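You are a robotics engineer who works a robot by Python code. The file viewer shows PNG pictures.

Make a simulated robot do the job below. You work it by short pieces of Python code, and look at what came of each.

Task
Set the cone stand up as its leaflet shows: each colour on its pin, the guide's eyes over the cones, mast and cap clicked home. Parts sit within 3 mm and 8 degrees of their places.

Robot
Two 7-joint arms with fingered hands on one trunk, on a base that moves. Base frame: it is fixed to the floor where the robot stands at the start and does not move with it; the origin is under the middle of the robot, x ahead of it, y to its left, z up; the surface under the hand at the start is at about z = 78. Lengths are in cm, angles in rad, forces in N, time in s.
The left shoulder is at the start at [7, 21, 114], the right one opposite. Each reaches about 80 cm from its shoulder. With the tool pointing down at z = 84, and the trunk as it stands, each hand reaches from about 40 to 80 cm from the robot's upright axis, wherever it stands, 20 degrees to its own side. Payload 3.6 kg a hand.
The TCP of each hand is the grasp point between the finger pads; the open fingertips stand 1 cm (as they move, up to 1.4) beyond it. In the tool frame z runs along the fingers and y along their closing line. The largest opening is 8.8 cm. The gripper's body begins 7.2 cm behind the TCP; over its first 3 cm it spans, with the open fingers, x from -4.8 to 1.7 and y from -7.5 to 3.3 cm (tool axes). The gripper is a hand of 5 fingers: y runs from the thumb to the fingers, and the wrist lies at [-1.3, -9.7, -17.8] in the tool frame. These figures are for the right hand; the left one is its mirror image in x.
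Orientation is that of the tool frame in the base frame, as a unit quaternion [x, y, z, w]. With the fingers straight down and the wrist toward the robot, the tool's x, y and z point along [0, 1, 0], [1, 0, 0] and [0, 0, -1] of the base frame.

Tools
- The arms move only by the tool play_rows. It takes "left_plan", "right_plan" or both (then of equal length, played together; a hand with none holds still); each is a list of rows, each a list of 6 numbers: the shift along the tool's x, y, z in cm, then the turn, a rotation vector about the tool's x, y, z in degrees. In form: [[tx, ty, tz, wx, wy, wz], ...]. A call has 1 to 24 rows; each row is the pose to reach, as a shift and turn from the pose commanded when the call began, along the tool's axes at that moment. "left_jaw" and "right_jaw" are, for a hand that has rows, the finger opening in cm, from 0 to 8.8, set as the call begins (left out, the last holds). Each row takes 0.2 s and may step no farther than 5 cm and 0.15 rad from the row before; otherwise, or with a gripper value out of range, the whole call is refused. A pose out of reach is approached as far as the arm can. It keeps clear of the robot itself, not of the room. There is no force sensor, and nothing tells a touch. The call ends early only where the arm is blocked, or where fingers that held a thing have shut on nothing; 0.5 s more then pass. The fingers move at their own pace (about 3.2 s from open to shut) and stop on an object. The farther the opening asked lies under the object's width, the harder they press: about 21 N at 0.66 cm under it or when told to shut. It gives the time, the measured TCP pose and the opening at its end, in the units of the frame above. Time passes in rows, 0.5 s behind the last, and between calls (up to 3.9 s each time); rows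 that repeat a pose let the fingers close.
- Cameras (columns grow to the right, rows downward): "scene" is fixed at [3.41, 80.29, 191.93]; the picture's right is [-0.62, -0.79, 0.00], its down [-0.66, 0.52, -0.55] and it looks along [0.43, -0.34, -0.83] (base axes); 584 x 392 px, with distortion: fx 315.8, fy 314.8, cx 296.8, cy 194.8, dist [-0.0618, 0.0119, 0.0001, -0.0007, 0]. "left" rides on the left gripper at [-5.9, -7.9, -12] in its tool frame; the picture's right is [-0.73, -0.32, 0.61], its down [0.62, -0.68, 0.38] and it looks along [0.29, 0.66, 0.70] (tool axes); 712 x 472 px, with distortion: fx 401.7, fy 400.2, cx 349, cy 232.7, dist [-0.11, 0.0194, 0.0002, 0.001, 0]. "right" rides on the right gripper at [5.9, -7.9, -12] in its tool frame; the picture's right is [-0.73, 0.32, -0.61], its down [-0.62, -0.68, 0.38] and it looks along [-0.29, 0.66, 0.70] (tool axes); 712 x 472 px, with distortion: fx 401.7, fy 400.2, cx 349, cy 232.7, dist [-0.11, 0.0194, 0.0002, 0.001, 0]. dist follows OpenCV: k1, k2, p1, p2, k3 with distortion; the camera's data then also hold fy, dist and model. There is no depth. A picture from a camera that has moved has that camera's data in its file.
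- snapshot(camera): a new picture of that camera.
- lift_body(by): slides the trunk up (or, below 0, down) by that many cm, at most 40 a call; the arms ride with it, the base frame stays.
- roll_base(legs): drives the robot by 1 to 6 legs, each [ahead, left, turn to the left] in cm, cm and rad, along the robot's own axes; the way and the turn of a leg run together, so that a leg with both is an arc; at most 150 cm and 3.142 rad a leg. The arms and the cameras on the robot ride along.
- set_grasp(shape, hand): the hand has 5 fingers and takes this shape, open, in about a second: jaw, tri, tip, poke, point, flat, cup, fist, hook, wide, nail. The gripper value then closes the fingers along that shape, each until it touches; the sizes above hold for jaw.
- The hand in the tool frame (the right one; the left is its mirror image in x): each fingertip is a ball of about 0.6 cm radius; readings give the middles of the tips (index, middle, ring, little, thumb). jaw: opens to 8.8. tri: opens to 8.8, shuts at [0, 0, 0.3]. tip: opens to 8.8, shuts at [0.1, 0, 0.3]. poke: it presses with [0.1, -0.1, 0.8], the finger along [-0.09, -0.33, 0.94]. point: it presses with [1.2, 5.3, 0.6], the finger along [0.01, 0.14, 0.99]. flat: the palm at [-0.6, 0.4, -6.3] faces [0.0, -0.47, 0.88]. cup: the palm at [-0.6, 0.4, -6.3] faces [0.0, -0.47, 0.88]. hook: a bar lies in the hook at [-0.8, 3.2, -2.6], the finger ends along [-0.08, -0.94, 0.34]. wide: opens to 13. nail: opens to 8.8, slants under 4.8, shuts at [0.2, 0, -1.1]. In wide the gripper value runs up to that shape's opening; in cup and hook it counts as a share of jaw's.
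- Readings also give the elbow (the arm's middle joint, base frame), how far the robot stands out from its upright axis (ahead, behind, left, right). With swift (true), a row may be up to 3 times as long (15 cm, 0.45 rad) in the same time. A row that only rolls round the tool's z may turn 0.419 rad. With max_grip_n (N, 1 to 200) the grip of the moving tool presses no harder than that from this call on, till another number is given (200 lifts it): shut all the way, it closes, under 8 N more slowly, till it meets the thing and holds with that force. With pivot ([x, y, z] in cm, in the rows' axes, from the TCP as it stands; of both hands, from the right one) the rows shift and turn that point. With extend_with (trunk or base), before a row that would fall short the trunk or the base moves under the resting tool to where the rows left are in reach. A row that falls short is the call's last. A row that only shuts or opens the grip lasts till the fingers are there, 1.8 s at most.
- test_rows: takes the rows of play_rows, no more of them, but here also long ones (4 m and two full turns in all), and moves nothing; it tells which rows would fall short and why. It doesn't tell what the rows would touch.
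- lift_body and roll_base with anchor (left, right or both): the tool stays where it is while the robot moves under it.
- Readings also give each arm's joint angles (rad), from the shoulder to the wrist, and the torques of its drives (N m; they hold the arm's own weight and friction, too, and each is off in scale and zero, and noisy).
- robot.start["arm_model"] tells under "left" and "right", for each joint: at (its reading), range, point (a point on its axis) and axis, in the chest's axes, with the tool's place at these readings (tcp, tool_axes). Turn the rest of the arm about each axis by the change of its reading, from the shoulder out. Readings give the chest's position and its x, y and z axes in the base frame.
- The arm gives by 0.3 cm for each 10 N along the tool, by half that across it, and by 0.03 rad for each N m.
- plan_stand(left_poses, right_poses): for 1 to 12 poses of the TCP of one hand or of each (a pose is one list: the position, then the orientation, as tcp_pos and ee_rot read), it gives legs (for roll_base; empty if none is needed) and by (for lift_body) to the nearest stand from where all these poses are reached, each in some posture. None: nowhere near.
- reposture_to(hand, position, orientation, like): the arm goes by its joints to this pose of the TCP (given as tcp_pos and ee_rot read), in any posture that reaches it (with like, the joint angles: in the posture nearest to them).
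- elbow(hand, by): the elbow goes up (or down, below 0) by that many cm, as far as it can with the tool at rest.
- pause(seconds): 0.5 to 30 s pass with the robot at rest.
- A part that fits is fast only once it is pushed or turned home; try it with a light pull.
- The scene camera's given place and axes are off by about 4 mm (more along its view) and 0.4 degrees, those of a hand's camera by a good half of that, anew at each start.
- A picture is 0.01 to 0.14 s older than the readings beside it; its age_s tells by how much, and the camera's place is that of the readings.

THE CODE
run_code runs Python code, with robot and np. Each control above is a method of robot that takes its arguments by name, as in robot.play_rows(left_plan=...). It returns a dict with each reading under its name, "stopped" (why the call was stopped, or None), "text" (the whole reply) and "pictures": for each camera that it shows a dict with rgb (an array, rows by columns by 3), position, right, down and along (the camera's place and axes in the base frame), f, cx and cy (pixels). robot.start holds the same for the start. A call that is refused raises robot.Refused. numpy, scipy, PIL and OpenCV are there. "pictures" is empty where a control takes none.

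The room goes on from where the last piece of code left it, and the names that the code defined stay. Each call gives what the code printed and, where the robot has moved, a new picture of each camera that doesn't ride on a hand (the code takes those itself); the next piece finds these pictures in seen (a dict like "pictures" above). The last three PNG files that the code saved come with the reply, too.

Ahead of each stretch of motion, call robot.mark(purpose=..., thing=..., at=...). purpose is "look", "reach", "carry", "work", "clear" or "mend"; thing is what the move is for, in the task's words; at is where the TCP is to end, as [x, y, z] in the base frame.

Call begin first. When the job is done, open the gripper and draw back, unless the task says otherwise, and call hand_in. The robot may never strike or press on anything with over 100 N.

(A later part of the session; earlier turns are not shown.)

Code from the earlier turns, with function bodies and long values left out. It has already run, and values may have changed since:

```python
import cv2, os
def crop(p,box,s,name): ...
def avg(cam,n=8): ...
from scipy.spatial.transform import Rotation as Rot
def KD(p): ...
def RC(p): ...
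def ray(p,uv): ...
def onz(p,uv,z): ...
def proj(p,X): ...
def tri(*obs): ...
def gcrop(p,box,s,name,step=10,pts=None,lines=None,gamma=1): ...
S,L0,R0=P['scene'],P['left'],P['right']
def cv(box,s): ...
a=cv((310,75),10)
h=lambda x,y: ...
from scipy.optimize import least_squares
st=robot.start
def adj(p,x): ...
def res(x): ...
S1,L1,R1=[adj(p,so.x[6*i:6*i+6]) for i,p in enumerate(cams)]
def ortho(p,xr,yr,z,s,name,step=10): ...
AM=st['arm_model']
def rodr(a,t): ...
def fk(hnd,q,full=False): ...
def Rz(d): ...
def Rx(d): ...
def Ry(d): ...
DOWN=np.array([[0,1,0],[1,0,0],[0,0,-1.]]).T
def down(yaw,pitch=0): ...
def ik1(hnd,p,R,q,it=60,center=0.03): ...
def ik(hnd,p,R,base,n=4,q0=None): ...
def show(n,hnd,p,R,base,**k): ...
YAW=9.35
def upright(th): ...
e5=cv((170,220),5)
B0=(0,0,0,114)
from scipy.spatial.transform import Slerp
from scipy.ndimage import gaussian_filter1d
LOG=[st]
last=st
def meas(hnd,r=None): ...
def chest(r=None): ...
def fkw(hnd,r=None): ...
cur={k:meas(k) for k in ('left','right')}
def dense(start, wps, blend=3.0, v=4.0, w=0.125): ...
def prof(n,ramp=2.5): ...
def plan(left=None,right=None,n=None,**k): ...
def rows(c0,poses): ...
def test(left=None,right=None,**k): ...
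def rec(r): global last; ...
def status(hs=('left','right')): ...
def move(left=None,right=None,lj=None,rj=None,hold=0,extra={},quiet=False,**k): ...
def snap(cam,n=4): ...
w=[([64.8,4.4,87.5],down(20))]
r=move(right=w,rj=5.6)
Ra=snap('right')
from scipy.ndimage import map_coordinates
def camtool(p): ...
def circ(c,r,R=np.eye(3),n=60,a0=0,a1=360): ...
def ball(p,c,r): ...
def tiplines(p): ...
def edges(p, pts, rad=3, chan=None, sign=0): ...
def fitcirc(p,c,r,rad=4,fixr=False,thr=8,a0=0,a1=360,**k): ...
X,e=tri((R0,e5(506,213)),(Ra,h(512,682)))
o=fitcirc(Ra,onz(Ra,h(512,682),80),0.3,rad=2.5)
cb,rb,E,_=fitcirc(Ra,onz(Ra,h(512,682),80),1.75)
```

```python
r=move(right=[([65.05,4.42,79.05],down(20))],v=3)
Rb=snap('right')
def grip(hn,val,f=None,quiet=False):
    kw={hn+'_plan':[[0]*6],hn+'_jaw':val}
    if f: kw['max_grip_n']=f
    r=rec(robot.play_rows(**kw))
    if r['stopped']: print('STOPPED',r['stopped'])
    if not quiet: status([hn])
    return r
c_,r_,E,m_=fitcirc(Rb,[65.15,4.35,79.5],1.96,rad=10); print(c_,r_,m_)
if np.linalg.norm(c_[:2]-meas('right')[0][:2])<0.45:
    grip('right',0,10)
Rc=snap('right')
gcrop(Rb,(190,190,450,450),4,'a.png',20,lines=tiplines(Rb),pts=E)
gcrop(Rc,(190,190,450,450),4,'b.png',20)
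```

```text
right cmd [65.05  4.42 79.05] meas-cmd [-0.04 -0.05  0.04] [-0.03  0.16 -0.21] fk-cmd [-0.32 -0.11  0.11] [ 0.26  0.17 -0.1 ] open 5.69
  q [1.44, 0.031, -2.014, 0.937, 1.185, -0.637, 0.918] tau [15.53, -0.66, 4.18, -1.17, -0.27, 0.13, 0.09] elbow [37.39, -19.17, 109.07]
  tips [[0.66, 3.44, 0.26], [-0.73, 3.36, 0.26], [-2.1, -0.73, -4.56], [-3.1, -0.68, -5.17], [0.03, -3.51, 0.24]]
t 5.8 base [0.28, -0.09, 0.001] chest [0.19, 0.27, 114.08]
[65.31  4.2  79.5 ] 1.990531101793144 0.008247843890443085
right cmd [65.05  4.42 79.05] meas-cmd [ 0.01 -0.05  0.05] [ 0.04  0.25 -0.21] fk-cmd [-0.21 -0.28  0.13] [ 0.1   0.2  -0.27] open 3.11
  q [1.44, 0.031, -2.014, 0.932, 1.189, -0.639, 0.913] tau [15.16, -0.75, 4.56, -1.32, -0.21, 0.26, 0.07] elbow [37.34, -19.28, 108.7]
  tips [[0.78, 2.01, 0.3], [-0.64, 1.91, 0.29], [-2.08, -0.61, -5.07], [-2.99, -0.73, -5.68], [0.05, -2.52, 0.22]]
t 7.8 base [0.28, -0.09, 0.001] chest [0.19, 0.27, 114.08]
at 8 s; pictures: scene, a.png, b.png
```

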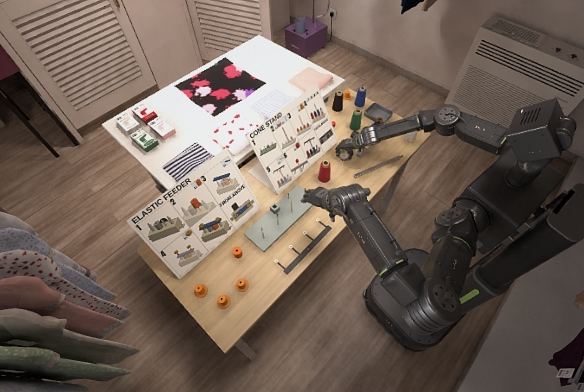

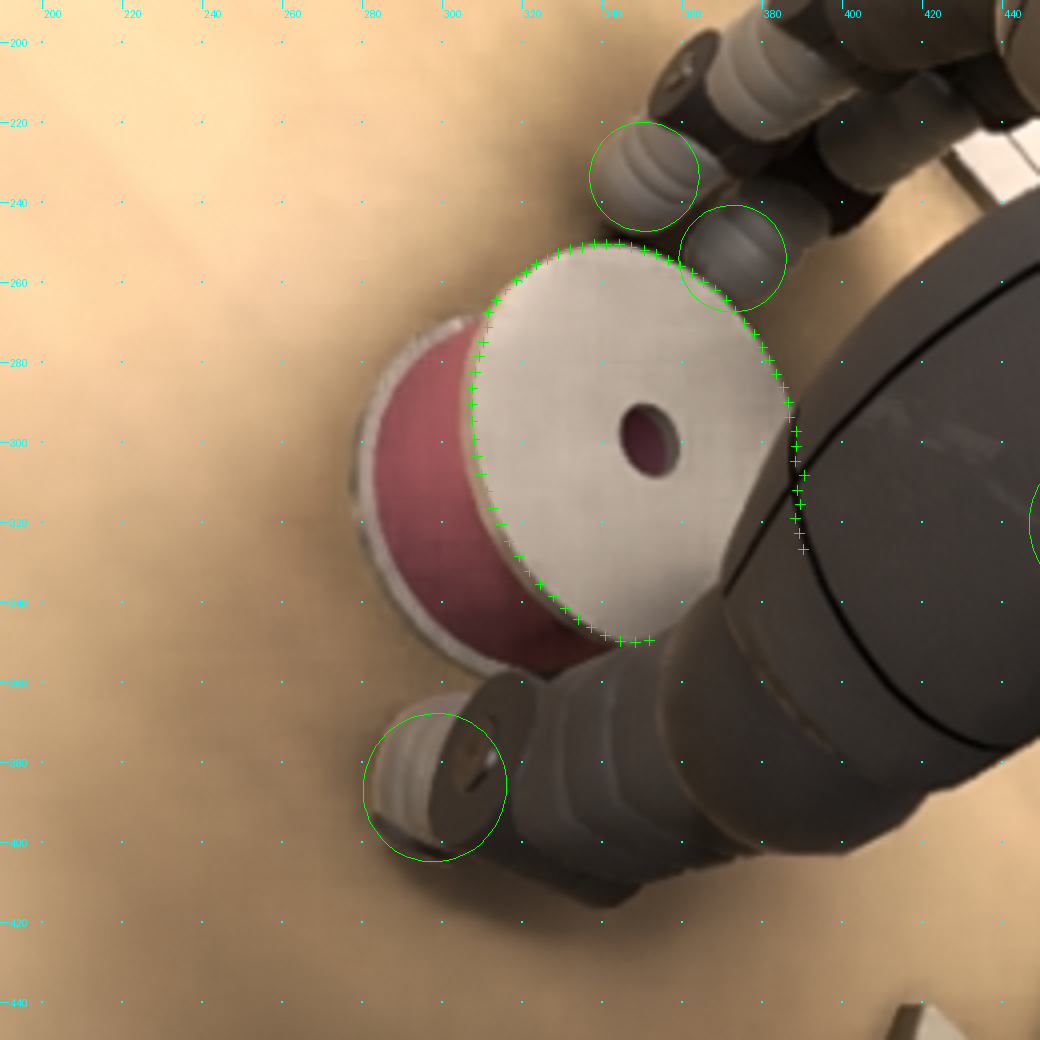

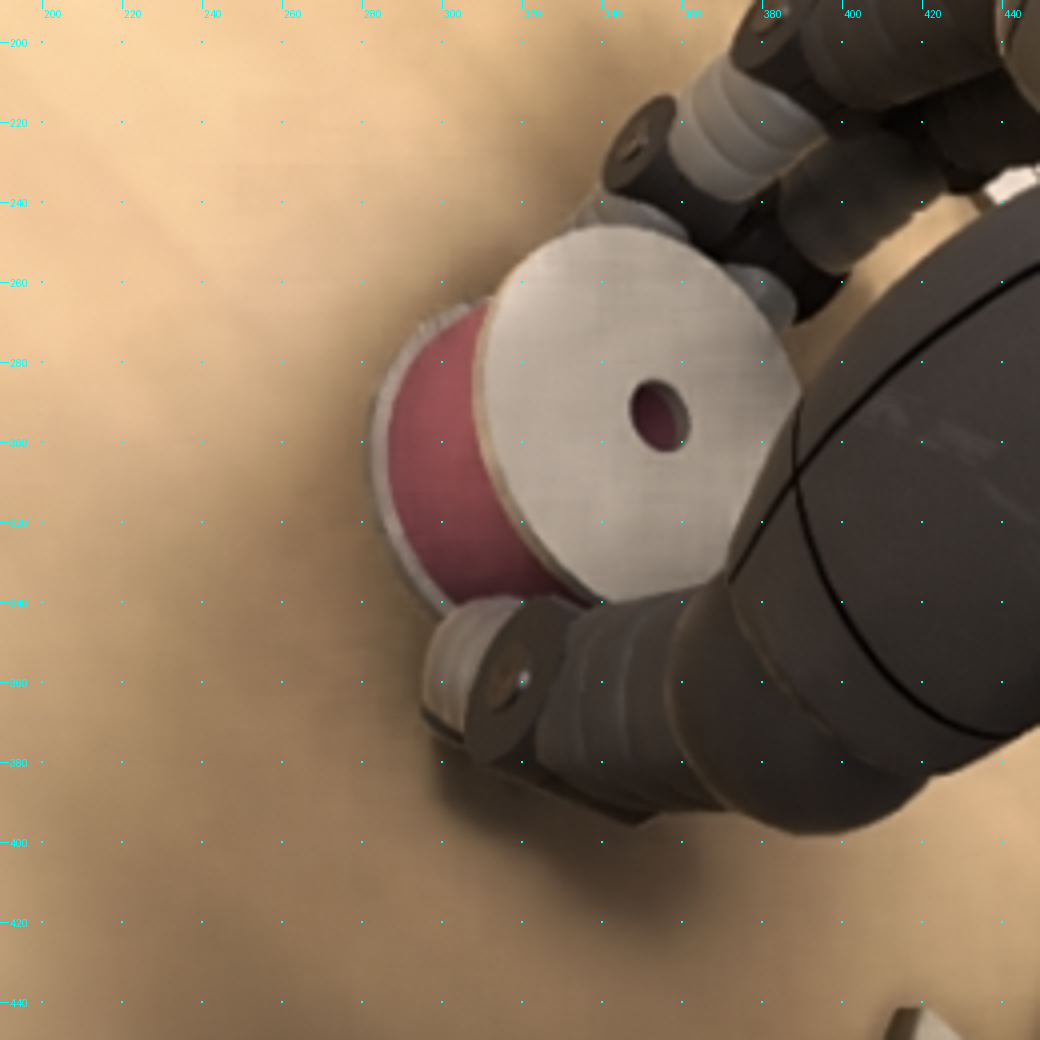

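```python
for p in (R0,Ra,Rb,Rc):
    t,R=camtool(p); print(t,Rot.from_matrix(R@camtool(R0)[1].T).as_rotvec(degrees=True),'pos',p['position'],'tcp',p['r']['right_tcp_pos'])
r=robot.snapshot(camera='right'); print(r.keys(),r['text'],r['pictures']['right']['position'])
La=snap('left'); print(camtool(La)[0],La['position'],L0['position'])
g=lambda p:cv2.cvtColor(p['rgb'],cv2.COLOR_RGB2GRAY).astype(np.float32)
print(cv2.phaseCorrelate(g(La)[100:400,380:620],g(L0)[100:400,380:620]))
print(cv2.phaseCorrelate(g(Rb)[0:140,300:700],g(Rc)[0:140,300:700]))
gcrop(Rc,(0,0,712,472),2,'a.png',50)
```

```text
[  6.1   -8.12 -12.09] [0. 0. 0.] pos [ 38.61  13.84 120.63] tcp [46.74, 7.75, 108.54]
[  6.05  -8.02 -12.07] [-0.04  0.16 -0.14] pos [55.35  7.23 99.58] tcp [64.89, 4.26, 87.47]
[  5.81  -8.11 -12.  ] [-0.01  0.27 -0.  ] pos [55.44  7.1  91.12] tcp [65.01, 4.37, 79.09]
[  5.84  -8.12 -12.  ] [-0.05  0.15 -0.03] pos [55.49  7.11 91.14] tcp [65.06, 4.37, 79.1]
dict_keys(['stopped', 'text', 'taken', 'pictures']) taken [55.49  7.11 91.14]
[ -5.86  -7.84 -12.1 ] [ 29.79  37.97 121.46] [ 29.78  38.01 121.44]
((0.6352059279092401, -0.16457763915275336), 1.0250926327175565)
((-0.13845899576435272, 0.29137018003928006), 1.008097243739499)
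at 8 s; pictures: a.png
```

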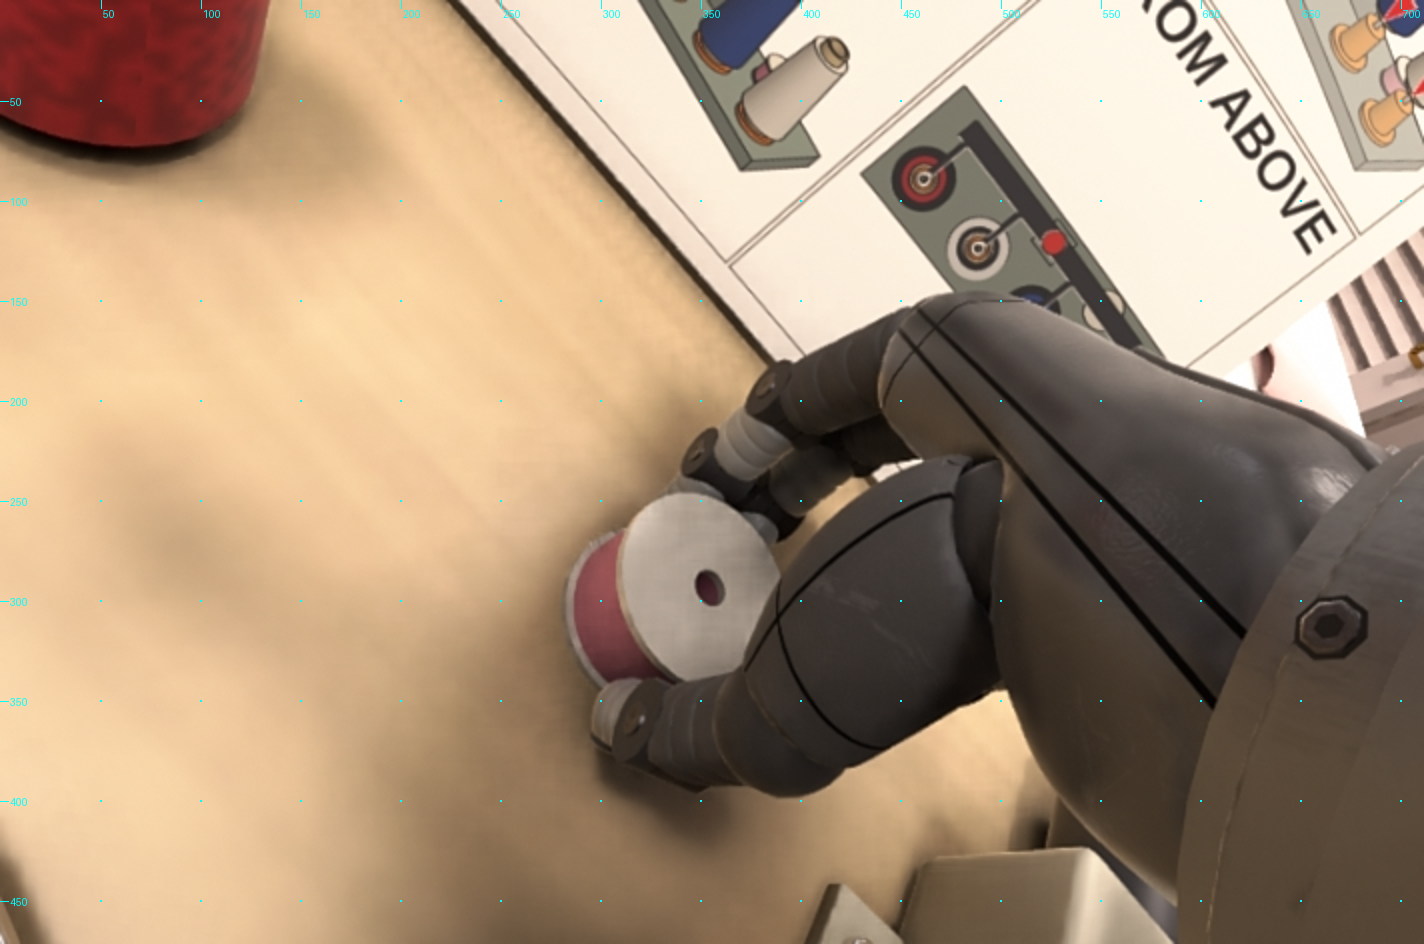

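```python
wr=[([65.05,4.42,85],down(20)),([61,1,95],down(18)),([47,-32,100],down(10))]
wl=[([49,-2,99],down(-10)),([50.9,-8.05,87],down(-11.5))]
t=test(left=wl,right=wr)
if 'every row is in reach' in t['text']:
    robot.mark(purpose='reach',thing='mast',at=[50.9,-8.05,78.9])
    move(left=wl,right=wr,lj=3.6)
    Lb=snap('left');Rd=snap('right')
    gcrop(Lb,(0,0,712,472),2,'a.png',50);gcrop(Rd,(0,0,712,472),2,'b.png',50)
```

```text
18 rows: every row is in reach
left fingertips at the last pose, as now bent (base frame): [[55.6, -9.6, 87.0], [56.0, -8.2, 86.9], [56.2, -6.8, 87.2], [56.3, -5.5, 88.8], [46.0, -7.1, 87.1]]
right fingertips at the last pose, as now bent (base frame): [[48.7, -31.0, 99.8], [48.9, -32.4, 99.8], [46.7, -34.3, 105.2], [46.7, -35.2, 105.7], [44.4, -32.5, 99.9]]
left cmd [50.9  -8.05 87.  ] meas-cmd [0.08 0.11 0.25] [-0.02 -0.16  0.14] fk-cmd [-0.19 -0.26  0.31] [ 0.12 -0.3   0.28] open 3.59
  q [1.641, 0.136, -1.932, 1.7, 0.894, -1.157, 1.625] tau [11.53, 0.47, 5.97, -0.12, -0.52, -0.09, -0.02] elbow [37.9, 22.62, 115.17]
  tips [[-0.52, 2.39, 0.33], [0.9, 2.33, 0.36], [2.27, 2.38, -0.02], [3.6, 2.61, -1.02], [0.05, -2.44, 0.21]]
right cmd [ 47. -32. 100.] meas-cmd [-0.26  0.01  0.26] [ 0.25 -0.06 -0.02] fk-cmd [-0.49 -0.29  0.37] [ 0.43 -0.07 -0.1 ] open 3.08
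  q [2.194, 1.449, -2.087, 2.159, 1.339, -1.061, 0.606] tau [6.2, -6.15, 6.03, -0.75, -0.21, 0.4, 0.04] elbow [12.85, -51.43, 116.42]
  tips [[0.78, 2.01, 0.3], [-0.64, 1.91, 0.29], [-2.04, -0.43, -5.56], [-3.01, -0.44, -5.96], [0.14, -2.46, 0.21]]
t 13.8 base [0.28, -0.09, 0.001] chest [0.25, -0.31, 114.07]
at 14 s; pictures: scene, a.png, b.png
```

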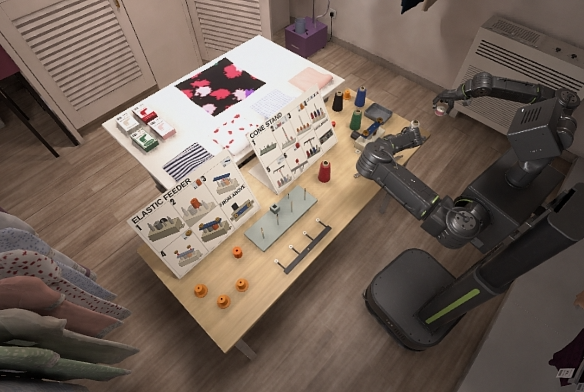

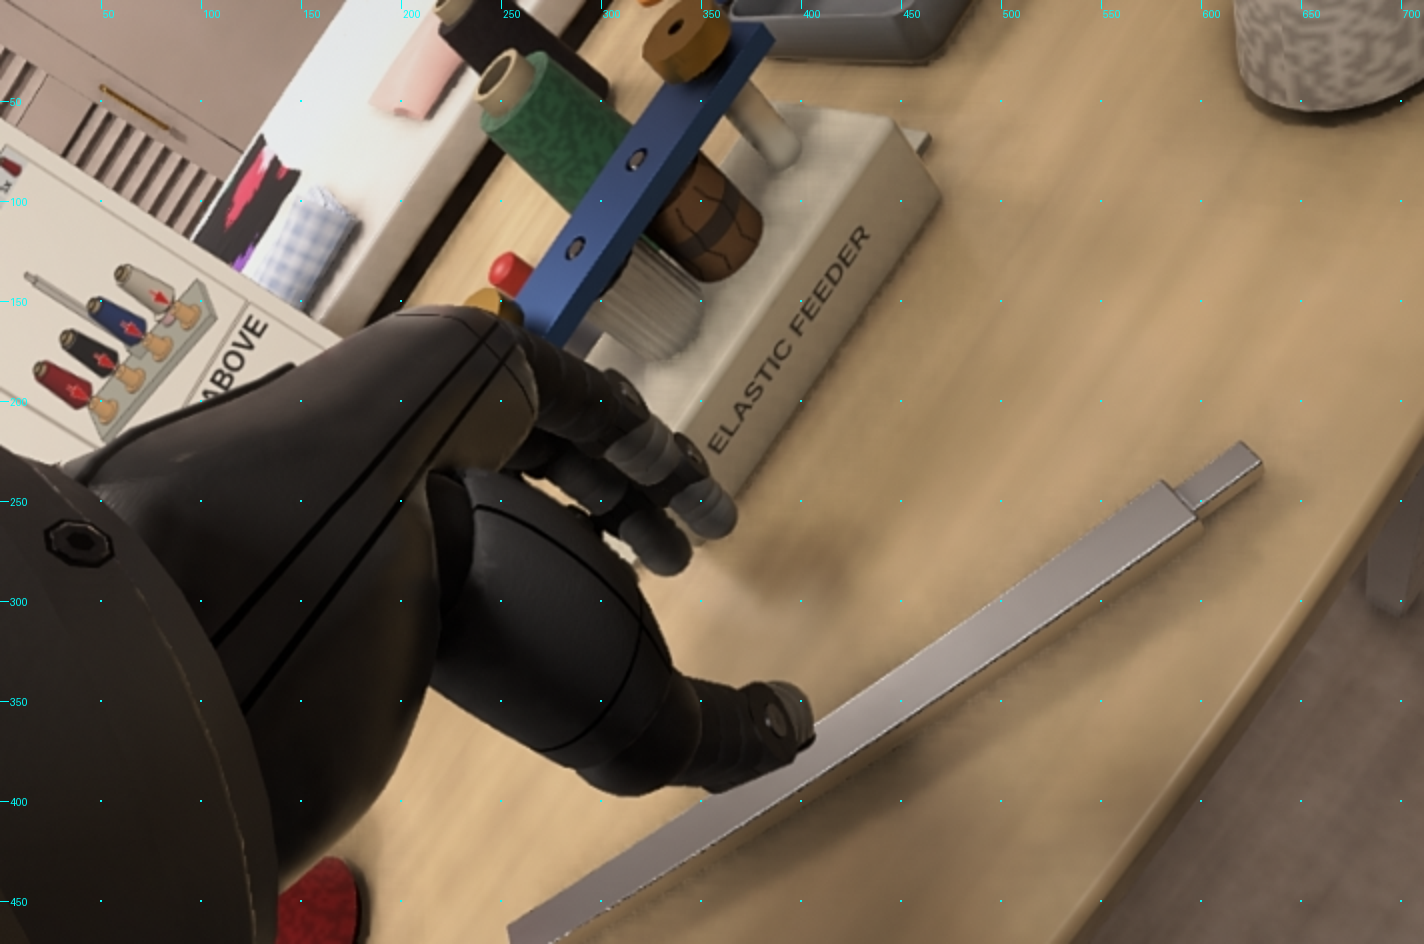

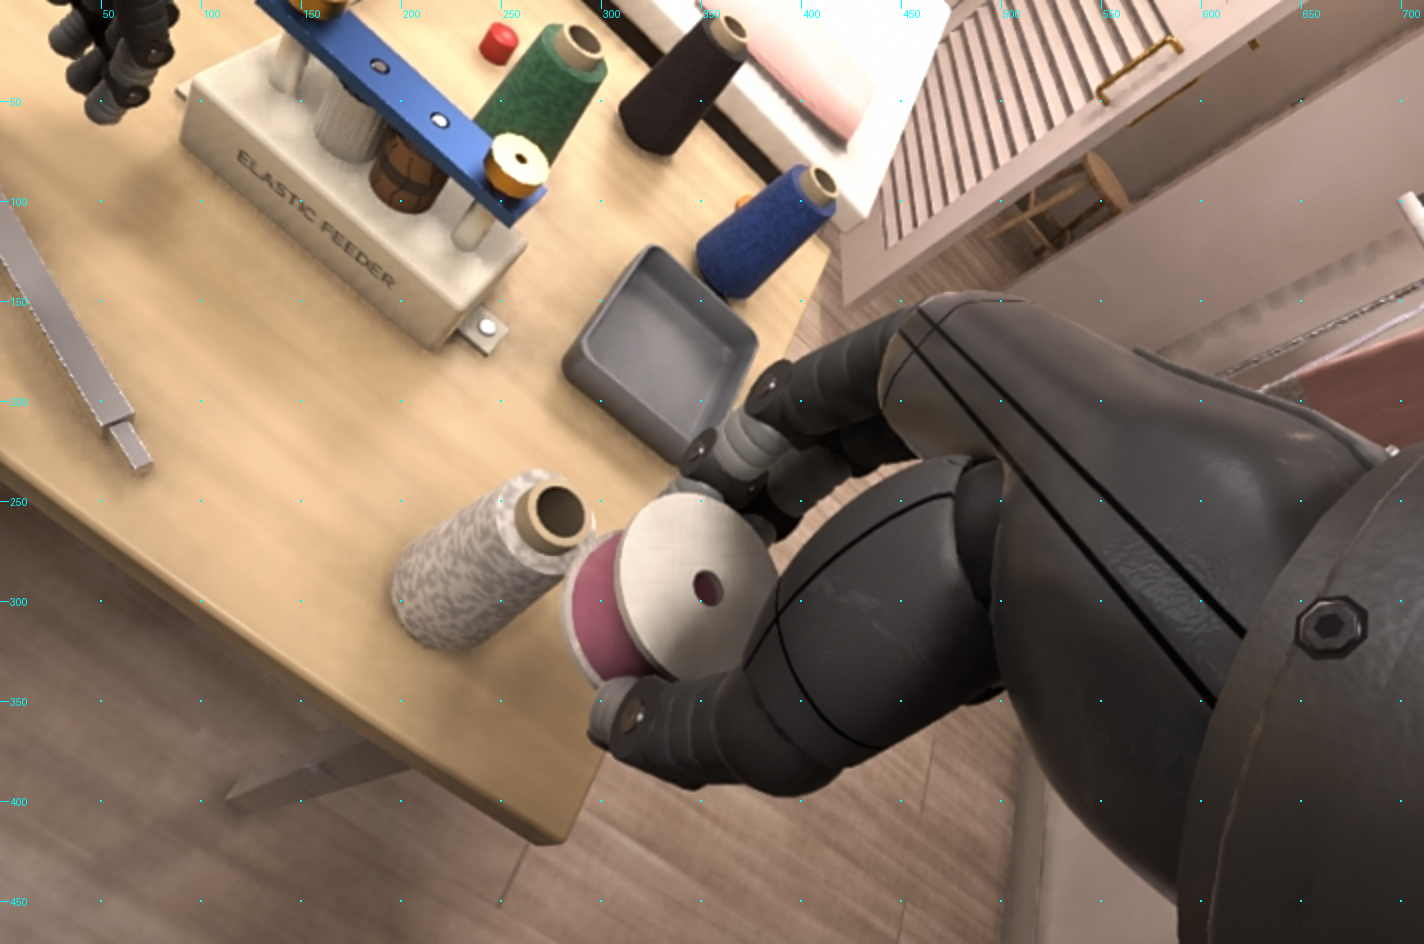

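```python
MT={'right':np.array([5.93,-7.98,-12.04]),'left':np.array([-5.9,-7.9,-12.04])}
def fuse(p):
    t,R=meas(p['cam'],p['r']); q=dict(p); q['position']=(p['position']+t+R@MT[p['cam']])/2; return q
print(camtool(Lb)[0],camtool(Rd)[0])
Lf,Rf=fuse(Lb),fuse(Rd)
S2=snap('scene',8); S2=dict(S1,rgb=S2['rgb'])
for k,o in {'shoulder far':[(Lf,h(1162,480)),(Rf,h(134,413))],'shoulder near':[(Lf,h(1197,517)),(Rf,h(103,425))],
 'tip far':[(Lf,h(1241,441)),(Rf,h(152,461))],'tip near':[(Lf,h(1262,463)),(Rf,h(135,469))],
 'foot far':[(Lf,h(508,927)),(fuse(R0),e5(140,475))],
 'hole1':[(Lf,h(575,247)),(Rf,h(380,66))],'hole2':[(Lf,h(637,159)),(Rf,h(440,120))],
 'knob':[(Lf,h(676,25)),(Rf,h(521,158))],
 'green':[(Lf,h(497,75)),(Rf,h(585,40)),(S1,a(482,360))],
 'black':[(Rf,h(733,31)),(S1,a(294,176))],'blue':[(Rf,h(823,181)),(S1,a(526,130))],
 'cap':[(Lf,h(501,268)),(Rf,h(503,35)),(S1,a(235,477))],
 'feedercorner':[(Lf,h(942,200)),(Rf,h(435,349))]}.items(): print(k,*tri(*o))
for uv in [(508,927),(815,726),(1162,480),(553,942),(800,782),(1197,517)]: print(onz(Lf,h(*uv),79.0))
gcrop(S2,(310,75,440,190),10,'a.png')
```

```text
[ -6.08  -7.89 -12.03] [  6.02  -8.01 -12.07]
shoulder far [ 49.87 -16.35  79.21] [0.09, 0.09]
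shoulder near [ 48.68 -16.11  79.15] [0.08, 0.08]
tip far [ 49.19 -18.25  78.93] [0.11, 0.11]
tip near [ 48.54 -18.1   78.77] [0.1, 0.1]
foot far [54.84  7.92 78.89] [0.04, 0.04]
hole1 [ 65.17 -10.94  87.  ] [0.03, 0.03]
hole2 [ 65.79 -14.31  86.93] [0.02, 0.02]
knob [ 66.39 -18.14  88.47] [0.0, 0.0]
green [ 76.66 -13.92  88.69] [0.15, 0.03, 0.18]
black [ 92.44 -16.38  88.43] [0.15, 0.15]
blue [ 87.7  -28.04  88.62] [0.14, 0.14]
cap [84.57 -6.38 79.52] [0.07, 0.15, 0.22]
feedercorner [ 63.92 -20.89  77.4 ] [0.08, 0.08]
[54.81  7.82 79.  ]
[52.21 -5.42 79.  ]
[ 50.05 -16.4   79.  ]
[53.21  6.17 79.  ]
[51.34 -4.09 79.  ]
[ 48.81 -16.14  79.  ]
at 14 s; pictures: a.png
```

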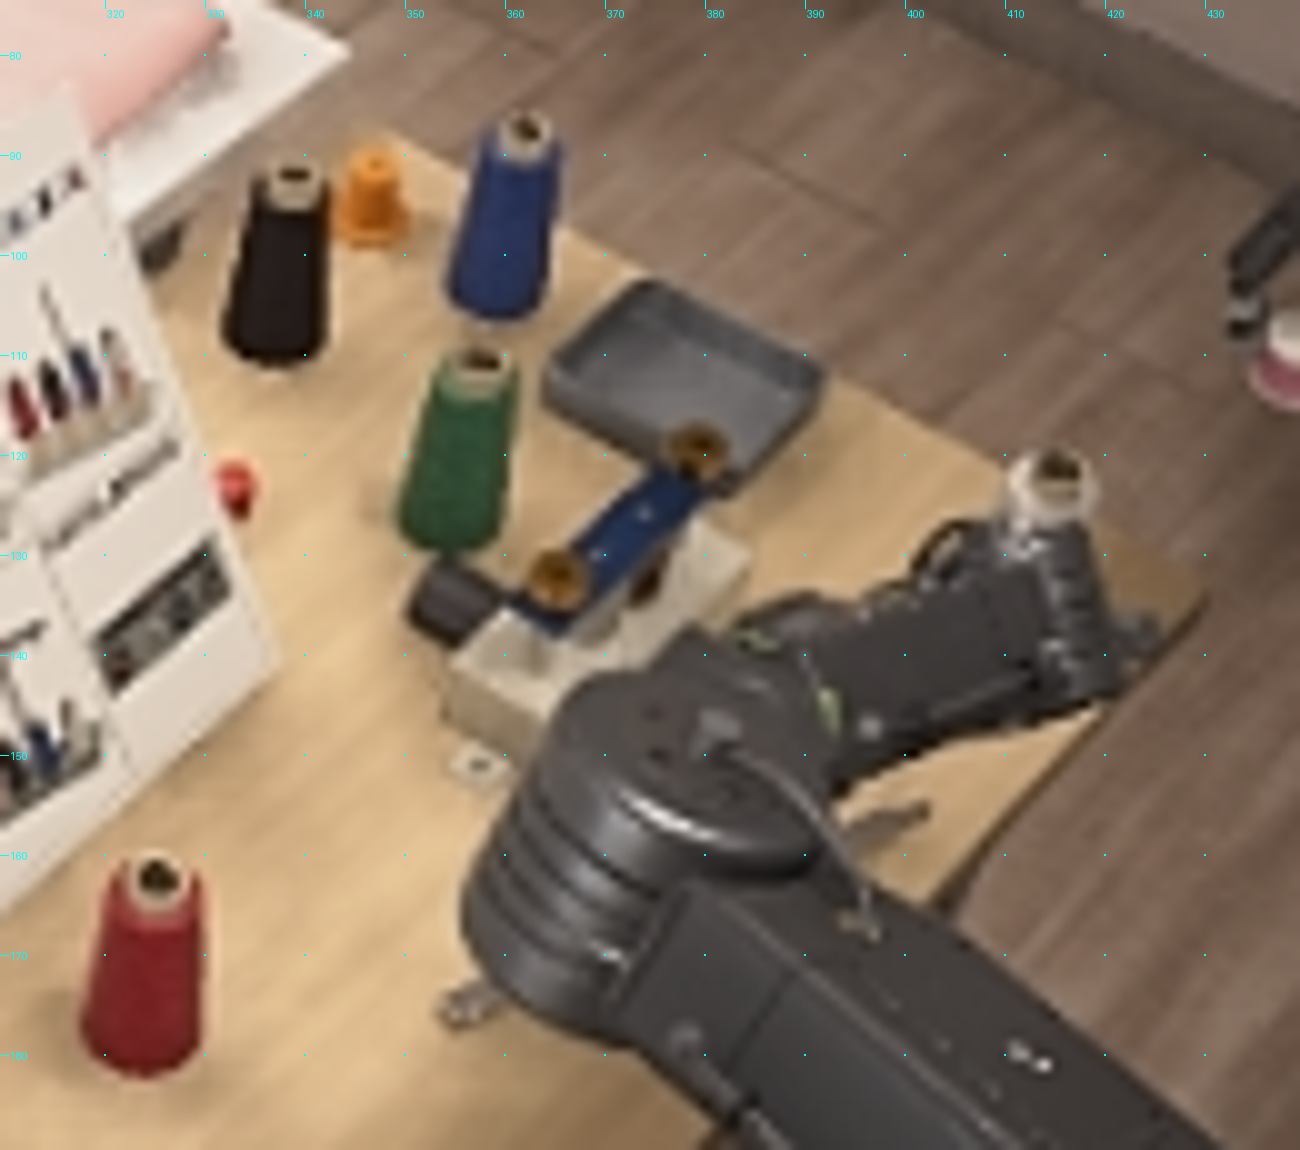

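```python
move(left=[([50.95,-8.3,78.55],down(-11.3))],v=3)
Lc=snap('left')
grip('left',0,200)
Ld=snap('left'); Re=snap('right')
gcrop(Lc,(0,0,712,472),2,'a.png',50,lines=tiplines(fuse(Lc)));gcrop(Ld,(0,0,712,472),2,'b.png',50);gcrop(Re,(0,0,200,260),4,'c.png',50)
```

```text
left cmd [50.95 -8.3  78.55] meas-cmd [-0.19  0.    0.35] [ 0.06 -0.25  0.18] fk-cmd [-0.37 -0.06  0.39] [ 0.16 -0.29  0.11] open 3.57
  q [1.492, 0.079, -2.03, 1.58, 0.742, -1.075, 1.698] tau [9.13, -1.59, 4.07, 0.03, -0.05, 0.13, -0.06] elbow [37.76, 21.07, 110.02]
  tips [[-0.52, 2.39, 0.33], [0.9, 2.33, 0.36], [2.27, 2.38, -0.02], [3.6, 2.61, -1.02], [0.05, -2.44, 0.21]]
t 15.3 base [0.28, -0.09, 0.001] chest [0.2, -0.16, 113.66]
left cmd [50.95 -8.3  78.55] meas-cmd [-0.28  0.01  0.5 ] [ 0.07 -0.09  0.02] fk-cmd [-0.37 -0.1   0.44] [ 0.13 -0.22  0.01] open 0.62
  q [1.492, 0.079, -2.028, 1.578, 0.745, -1.073, 1.693] tau [9.76, -0.69, 3.91, -0.37, -0.21, 0.02, -0.01] elbow [37.56, 20.61, 109.8]
  tips [[-0.71, 0.77, 0.34], [1.0, 0.8, 0.3], [2.28, 0.74, 0.12], [3.63, 0.41, -0.93], [0.01, -1.25, 0.2]]
t 17.3 base [0.28, -0.09, 0.001] chest [0.15, -0.16, 113.65]
at 17 s; pictures: scene, a.png, b.png, c.png
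```

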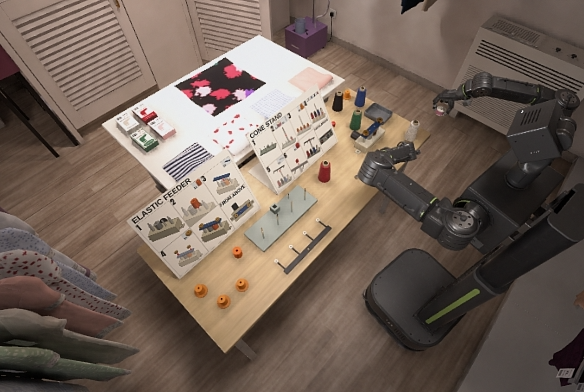

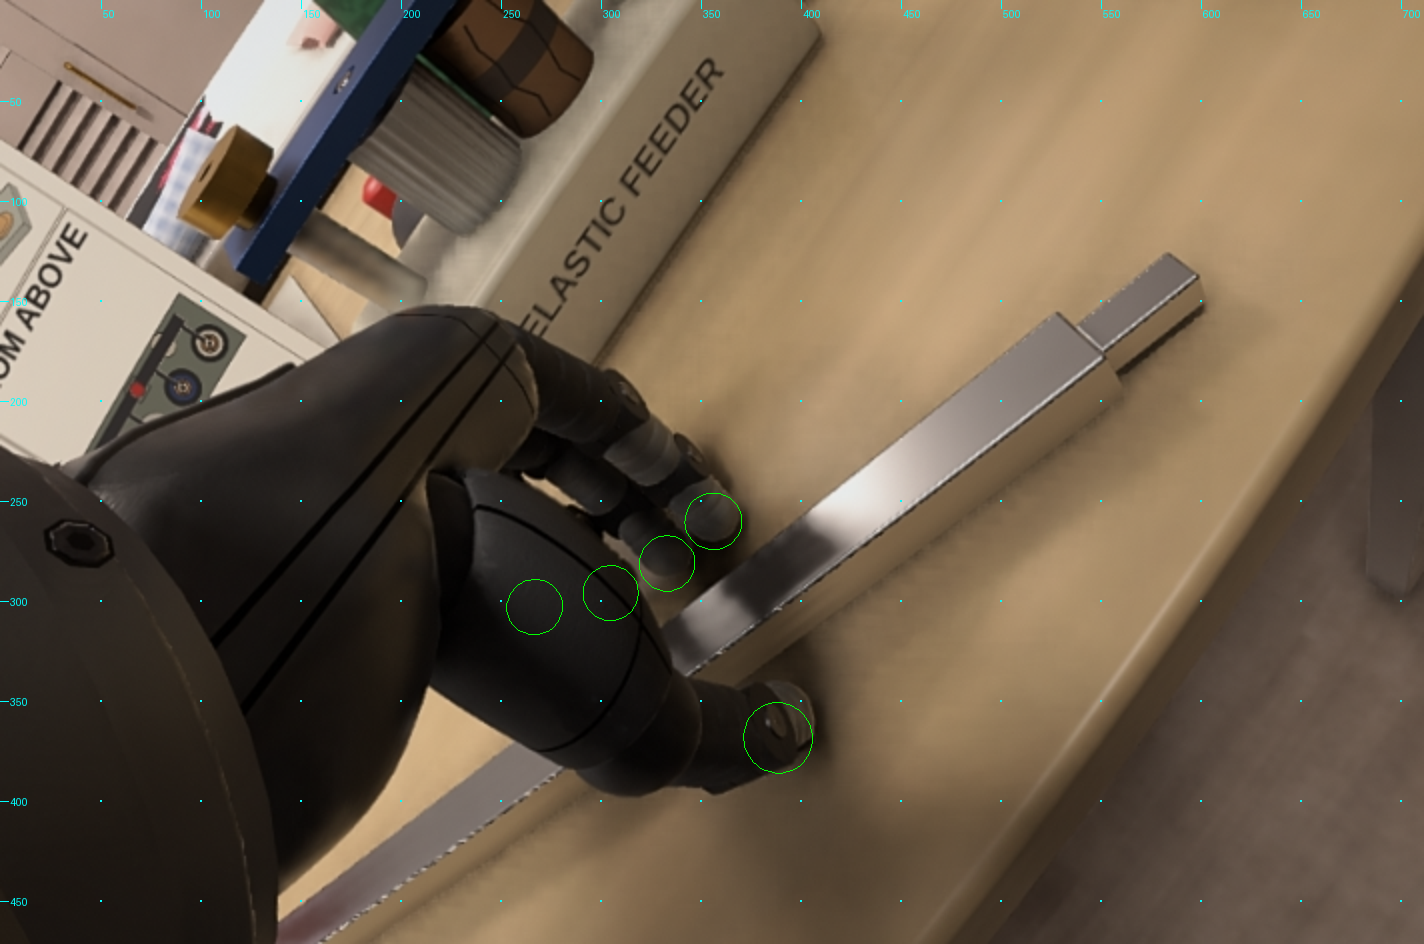

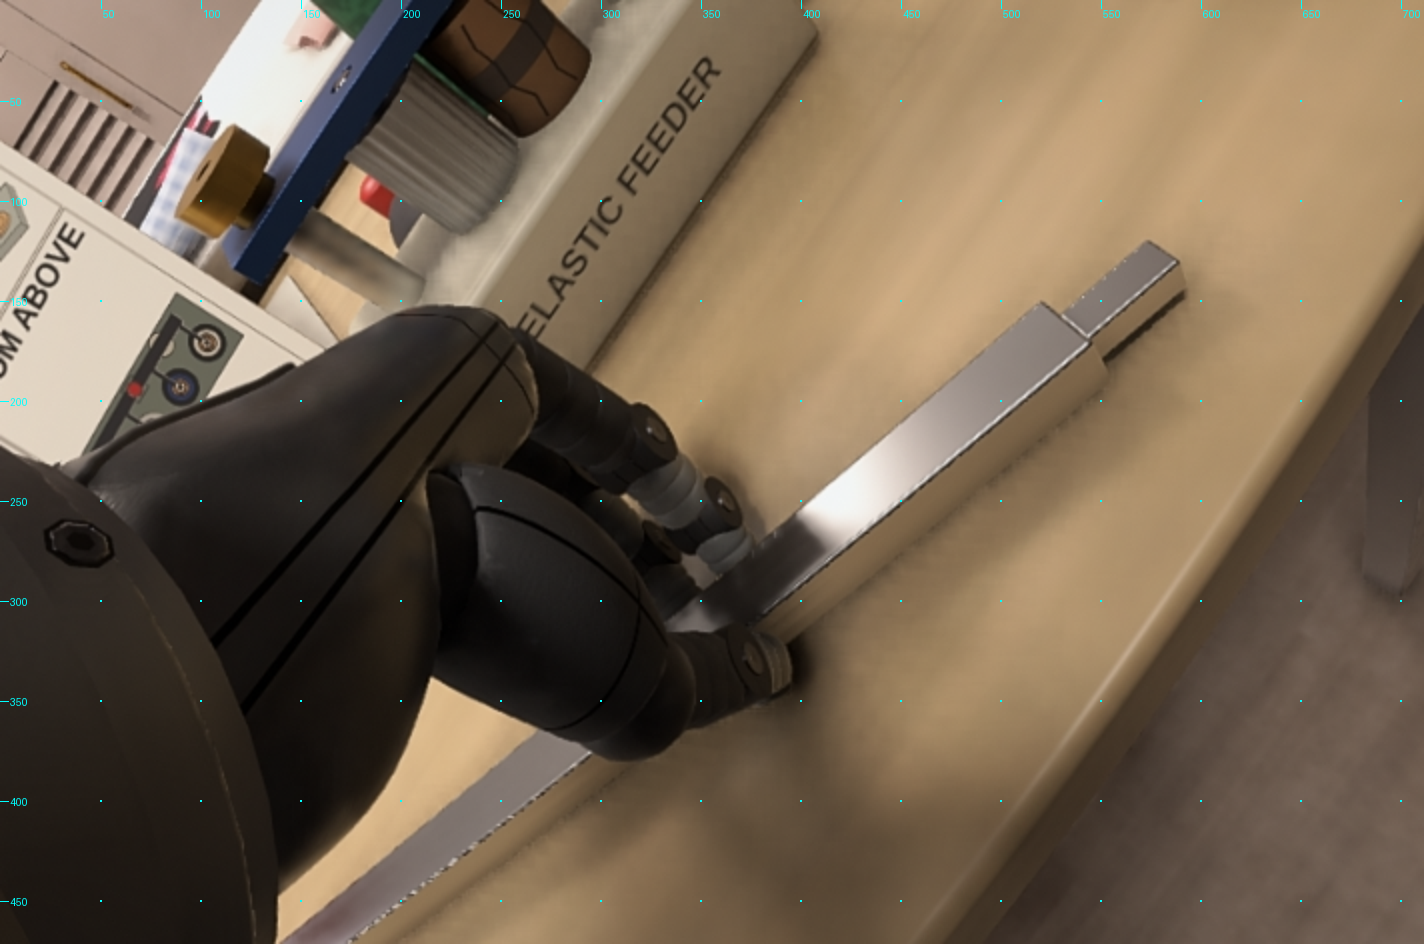

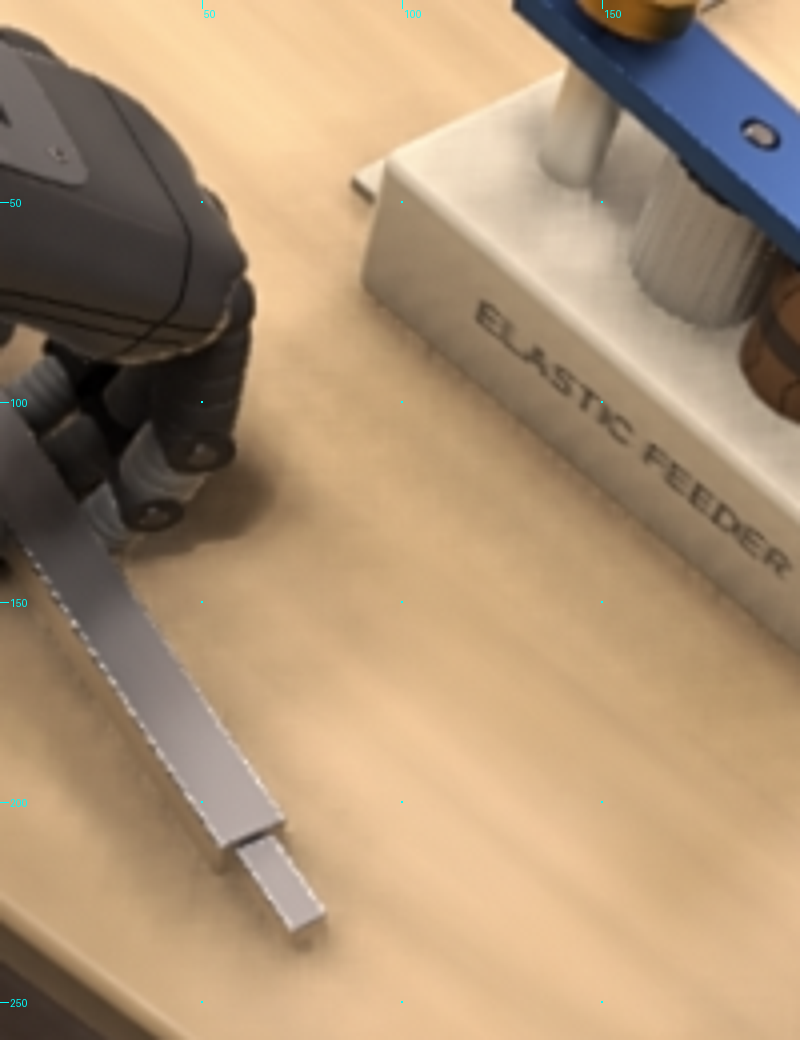

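```python
robot.mark(purpose='carry',thing='mast',at=[61.7,46.5,95.5])
move(left=[([50.9,-8.3,84],down(-11.3)),([49,-6,93],down(-9))])
Le=snap('left')
gcrop(Le,(0,0,712,472),2,'a.png',50)
test(left=[([47,2,104],Rot.from_matrix(down(0)@Ry(-40)).as_matrix()),([46,9,110],upright(-90))])
print(down(0)@Ry(-90),upright(-90))
```

```text
left cmd [49. -6. 93.] meas-cmd [ 0.17 -0.11  0.26] [-0.01 -0.16 -0.08] fk-cmd [ 0.   -0.28  0.36] [ 0.09 -0.37  0.11] open 0.6
  q [1.77, 0.215, -1.868, 1.855, 1.007, -1.257, 1.651] tau [11.2, 1.12, 6.27, -0.34, -0.44, -0.07, -0.07] elbow [36.9, 24.53, 118.96]
  tips [[-0.71, 0.77, 0.34], [1.0, 0.8, 0.3], [2.28, 0.74, 0.12], [3.63, 0.41, -0.93], [-0.12, -1.28, 0.16]]
t 19.3 base [0.28, -0.09, 0.001] chest [0.32, -0.21, 114.05]
16 rows: every row is in reach
left fingertips at the last pose, as now bent (base frame): [[46.7, 8.7, 110.9], [46.7, 8.7, 109.2], [46.6, 9.0, 107.9], [46.3, 10.0, 106.6], [44.6, 8.8, 110.2]]
[[ 0.  1.  0.]
 [ 0.  0. -1.]
 [-1.  0. -0.]] [[ 0.  1.  0.]
 [ 0.  0. -1.]
 [-1.  0.  0.]]
at 19 s; pictures: scene, a.png
```

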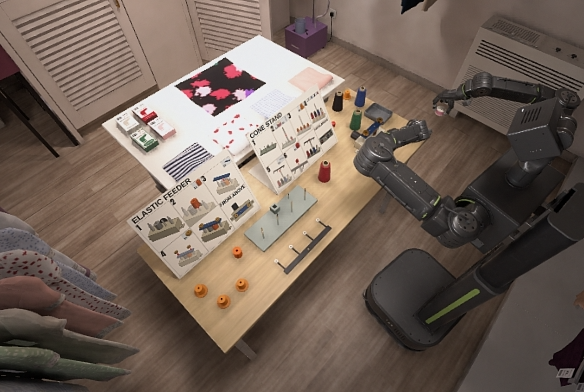

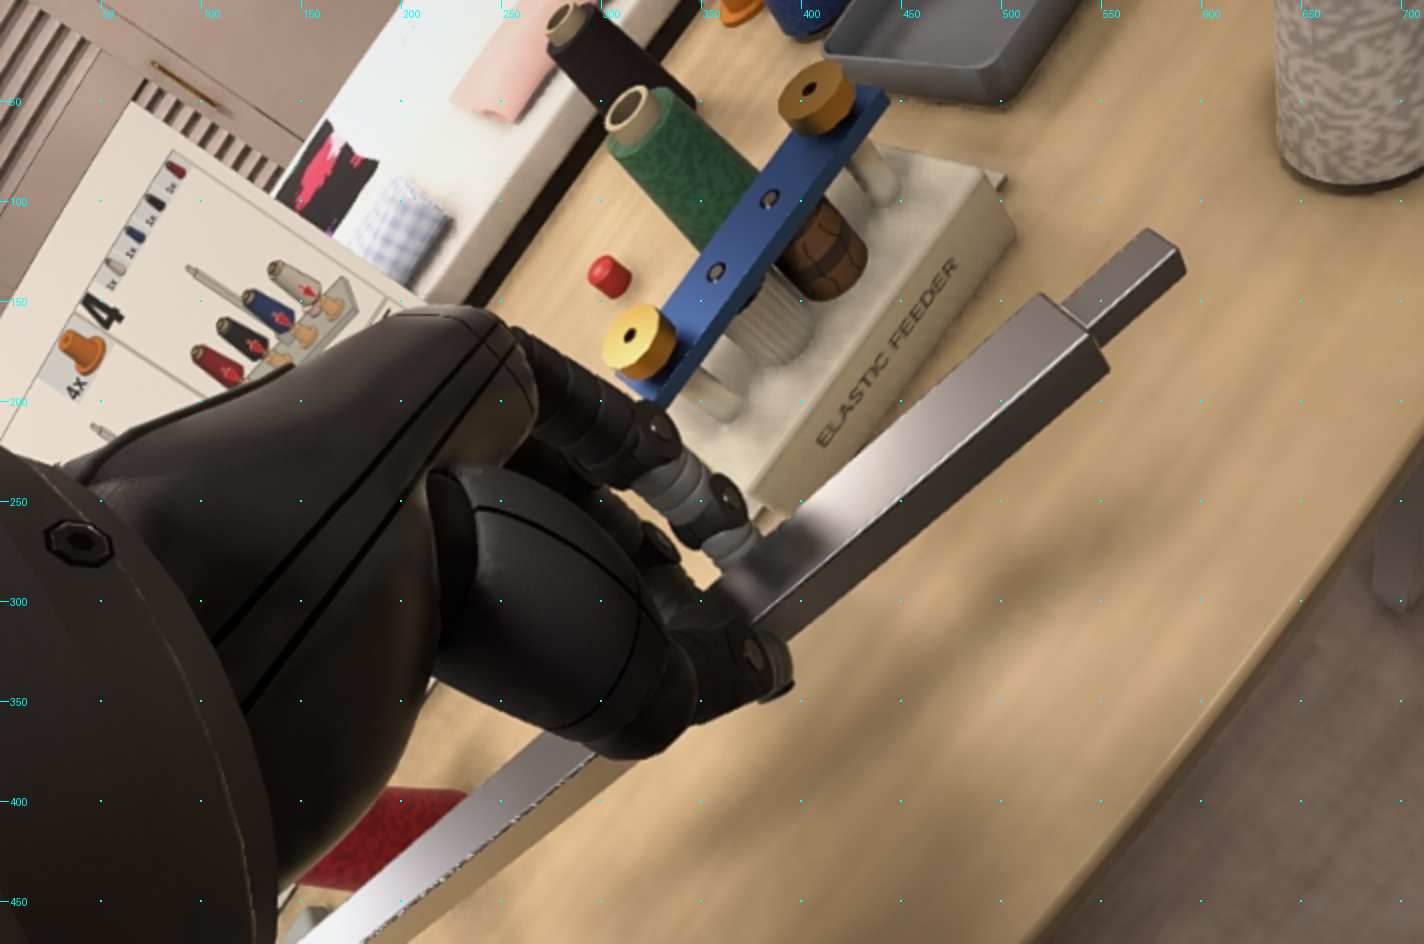

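```python
wl=[([49,-1,104],down(-3)@Ry(-40)),([50,3,110],upright(-90))]
wr=[([50,-21,99],down(42))]
t=test(left=wl,right=wr)
def basepose(r=None):
    r=r or last; return np.array(r['robot x, y, heading'],float)
def roll(x,y,hd,**k):
    b0=basepose(); c0=chest(); dth=np.radians(hd)-b0[2]
    d=Rz(-np.degrees(b0[2]))[:2,:2]@(np.array([x,y])-b0[:2])
    if abs(dth)>1e-3: d=Rz(-np.degrees(dth/2))[:2,:2]@d*(dth/2)/np.sin(dth/2)
    else: dth=0
    r=rec(robot.roll_base(legs=[[float(d[0]),float(d[1]),float(dth)]],**k)); b1=basepose()
    if r['stopped']: print('STOPPED',r['stopped'])
    Rr=Rz(np.degrees(b1[2]-b0[2]))
    for hn in cur: cur[hn]=(Rr@(cur[hn][0]-[b0[0],b0[1],0])+[b1[0],b1[1],0],Rr@cur[hn][1])
    status(); return r
if 'every row is in reach' in t['text']:
    r=move(left=wl,right=wr)
    if not r['stopped']:
        Lg=snap('left');Rg=snap('right')
        roll(6,36,YAW)
        Lh=snap('left');Rh=snap('right')
        gcrop(Lh,(0,0,712,472),2,'a.png',50);gcrop(Rh,(0,0,712,472),2,'b.png',50)
```

```text
16 rows: every row is in reach
left fingertips at the last pose, as now bent (base frame): [[50.7, 2.7, 110.9], [50.7, 2.7, 109.2], [50.6, 3.0, 107.9], [50.3, 4.0, 106.6], [48.6, 2.8, 110.3]]
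right fingertips at the last pose, as now bent (base frame): [[50.9, -19.2, 98.8], [51.8, -20.3, 98.8], [51.0, -22.9, 104.6], [51.6, -23.7, 105.0], [48.0, -22.8, 98.9]]
left cmd [ 50.   3. 110.] meas-cmd [-0.07 -0.05  0.27] [-0.17 -0.06  0.06] fk-cmd [-0.25 -0.1   0.31] [ 0.05 -0.21  0.17] open 0.54
  q [1.031, 0.984, -1.115, 2.161, 0.475, -0.225, 2.405] tau [8.62, 2.21, 6.25, 1.47, -0.13, 0.35, -0.04] elbow [24.06, 44.9, 105.36]
  tips [[-0.58, 0.79, 0.33], [0.95, 0.66, 0.31], [2.25, 0.67, -0.12], [3.63, 0.41, -0.93], [0.05, -1.35, 0.18]]
right cmd [ 50. -21.  99.] meas-cmd [-0.2  -0.04  0.28] [-0.05 -0.1  -0.26] fk-cmd [-0.31 -0.15  0.24] [ 0.14 -0.07 -0.25] open 2.9
  q [2.073, 1.124, -2.075, 2.007, 1.667, -0.799, 0.124] tau [9.26, -3.5, 6.62, -1.23, -0.01, 0.42, 0.09] elbow [21.54, -47.39, 120.38]
  tips [[0.7, 1.94, 0.3], [-0.85, 1.84, 0.33], [-2.04, -0.43, -5.56], [-3.01, -0.44, -5.96], [0.08, -2.45, 0.25]]
t 23.4 base [0.28, -0.09, 0.001] chest [0.29, 0.04, 114.01]
left cmd [ 54.99  44.74 110.  ] meas-cmd [-0.01  0.17  0.21] [ 0.01 -0.11  0.41] fk-cmd [-0.12  0.03  0.19] [ 0.01 -0.16  0.49] open 0.54
  q [1.03, 0.983, -1.114, 2.162, 0.473, -0.227, 2.407] tau [8.61, 2.52, 6.14, 1.68, -0.17, 0.4, -0.02] elbow [22.92, 82.61, 105.06]
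  tips [[-0.15, 0.82, 0.27], [0.95, 0.66, 0.31], [2.26, 0.64, -0.13], [3.63, 0.41, -0.93], [0.16, -1.24, 0.2]]
right cmd [58.55 21.   99.  ] meas-cmd [0.02 0.15 0.25] [0.  0.  0.2] fk-cmd [-0.03  0.02  0.13] [ 0.11 -0.03  0.05] open 2.9
  q [2.073, 1.124, -2.075, 2.007, 1.667, -0.799, 0.124] tau [9.29, -3.6, 6.24, -0.9, -0.05, 0.37, 0.09] elbow [34.3, -9.67, 120.17]
  tips [[0.7, 1.94, 0.3], [-0.85, 1.84, 0.33], [-2.04, -0.43, -5.56], [-3.01, -0.44, -5.96], [0.08, -2.45, 0.25]]
t 26.1 base [6.28, 34.3, 0.15] chest [6.45, 34.38, 113.9]
at 26 s; pictures: scene, a.png, b.png
```

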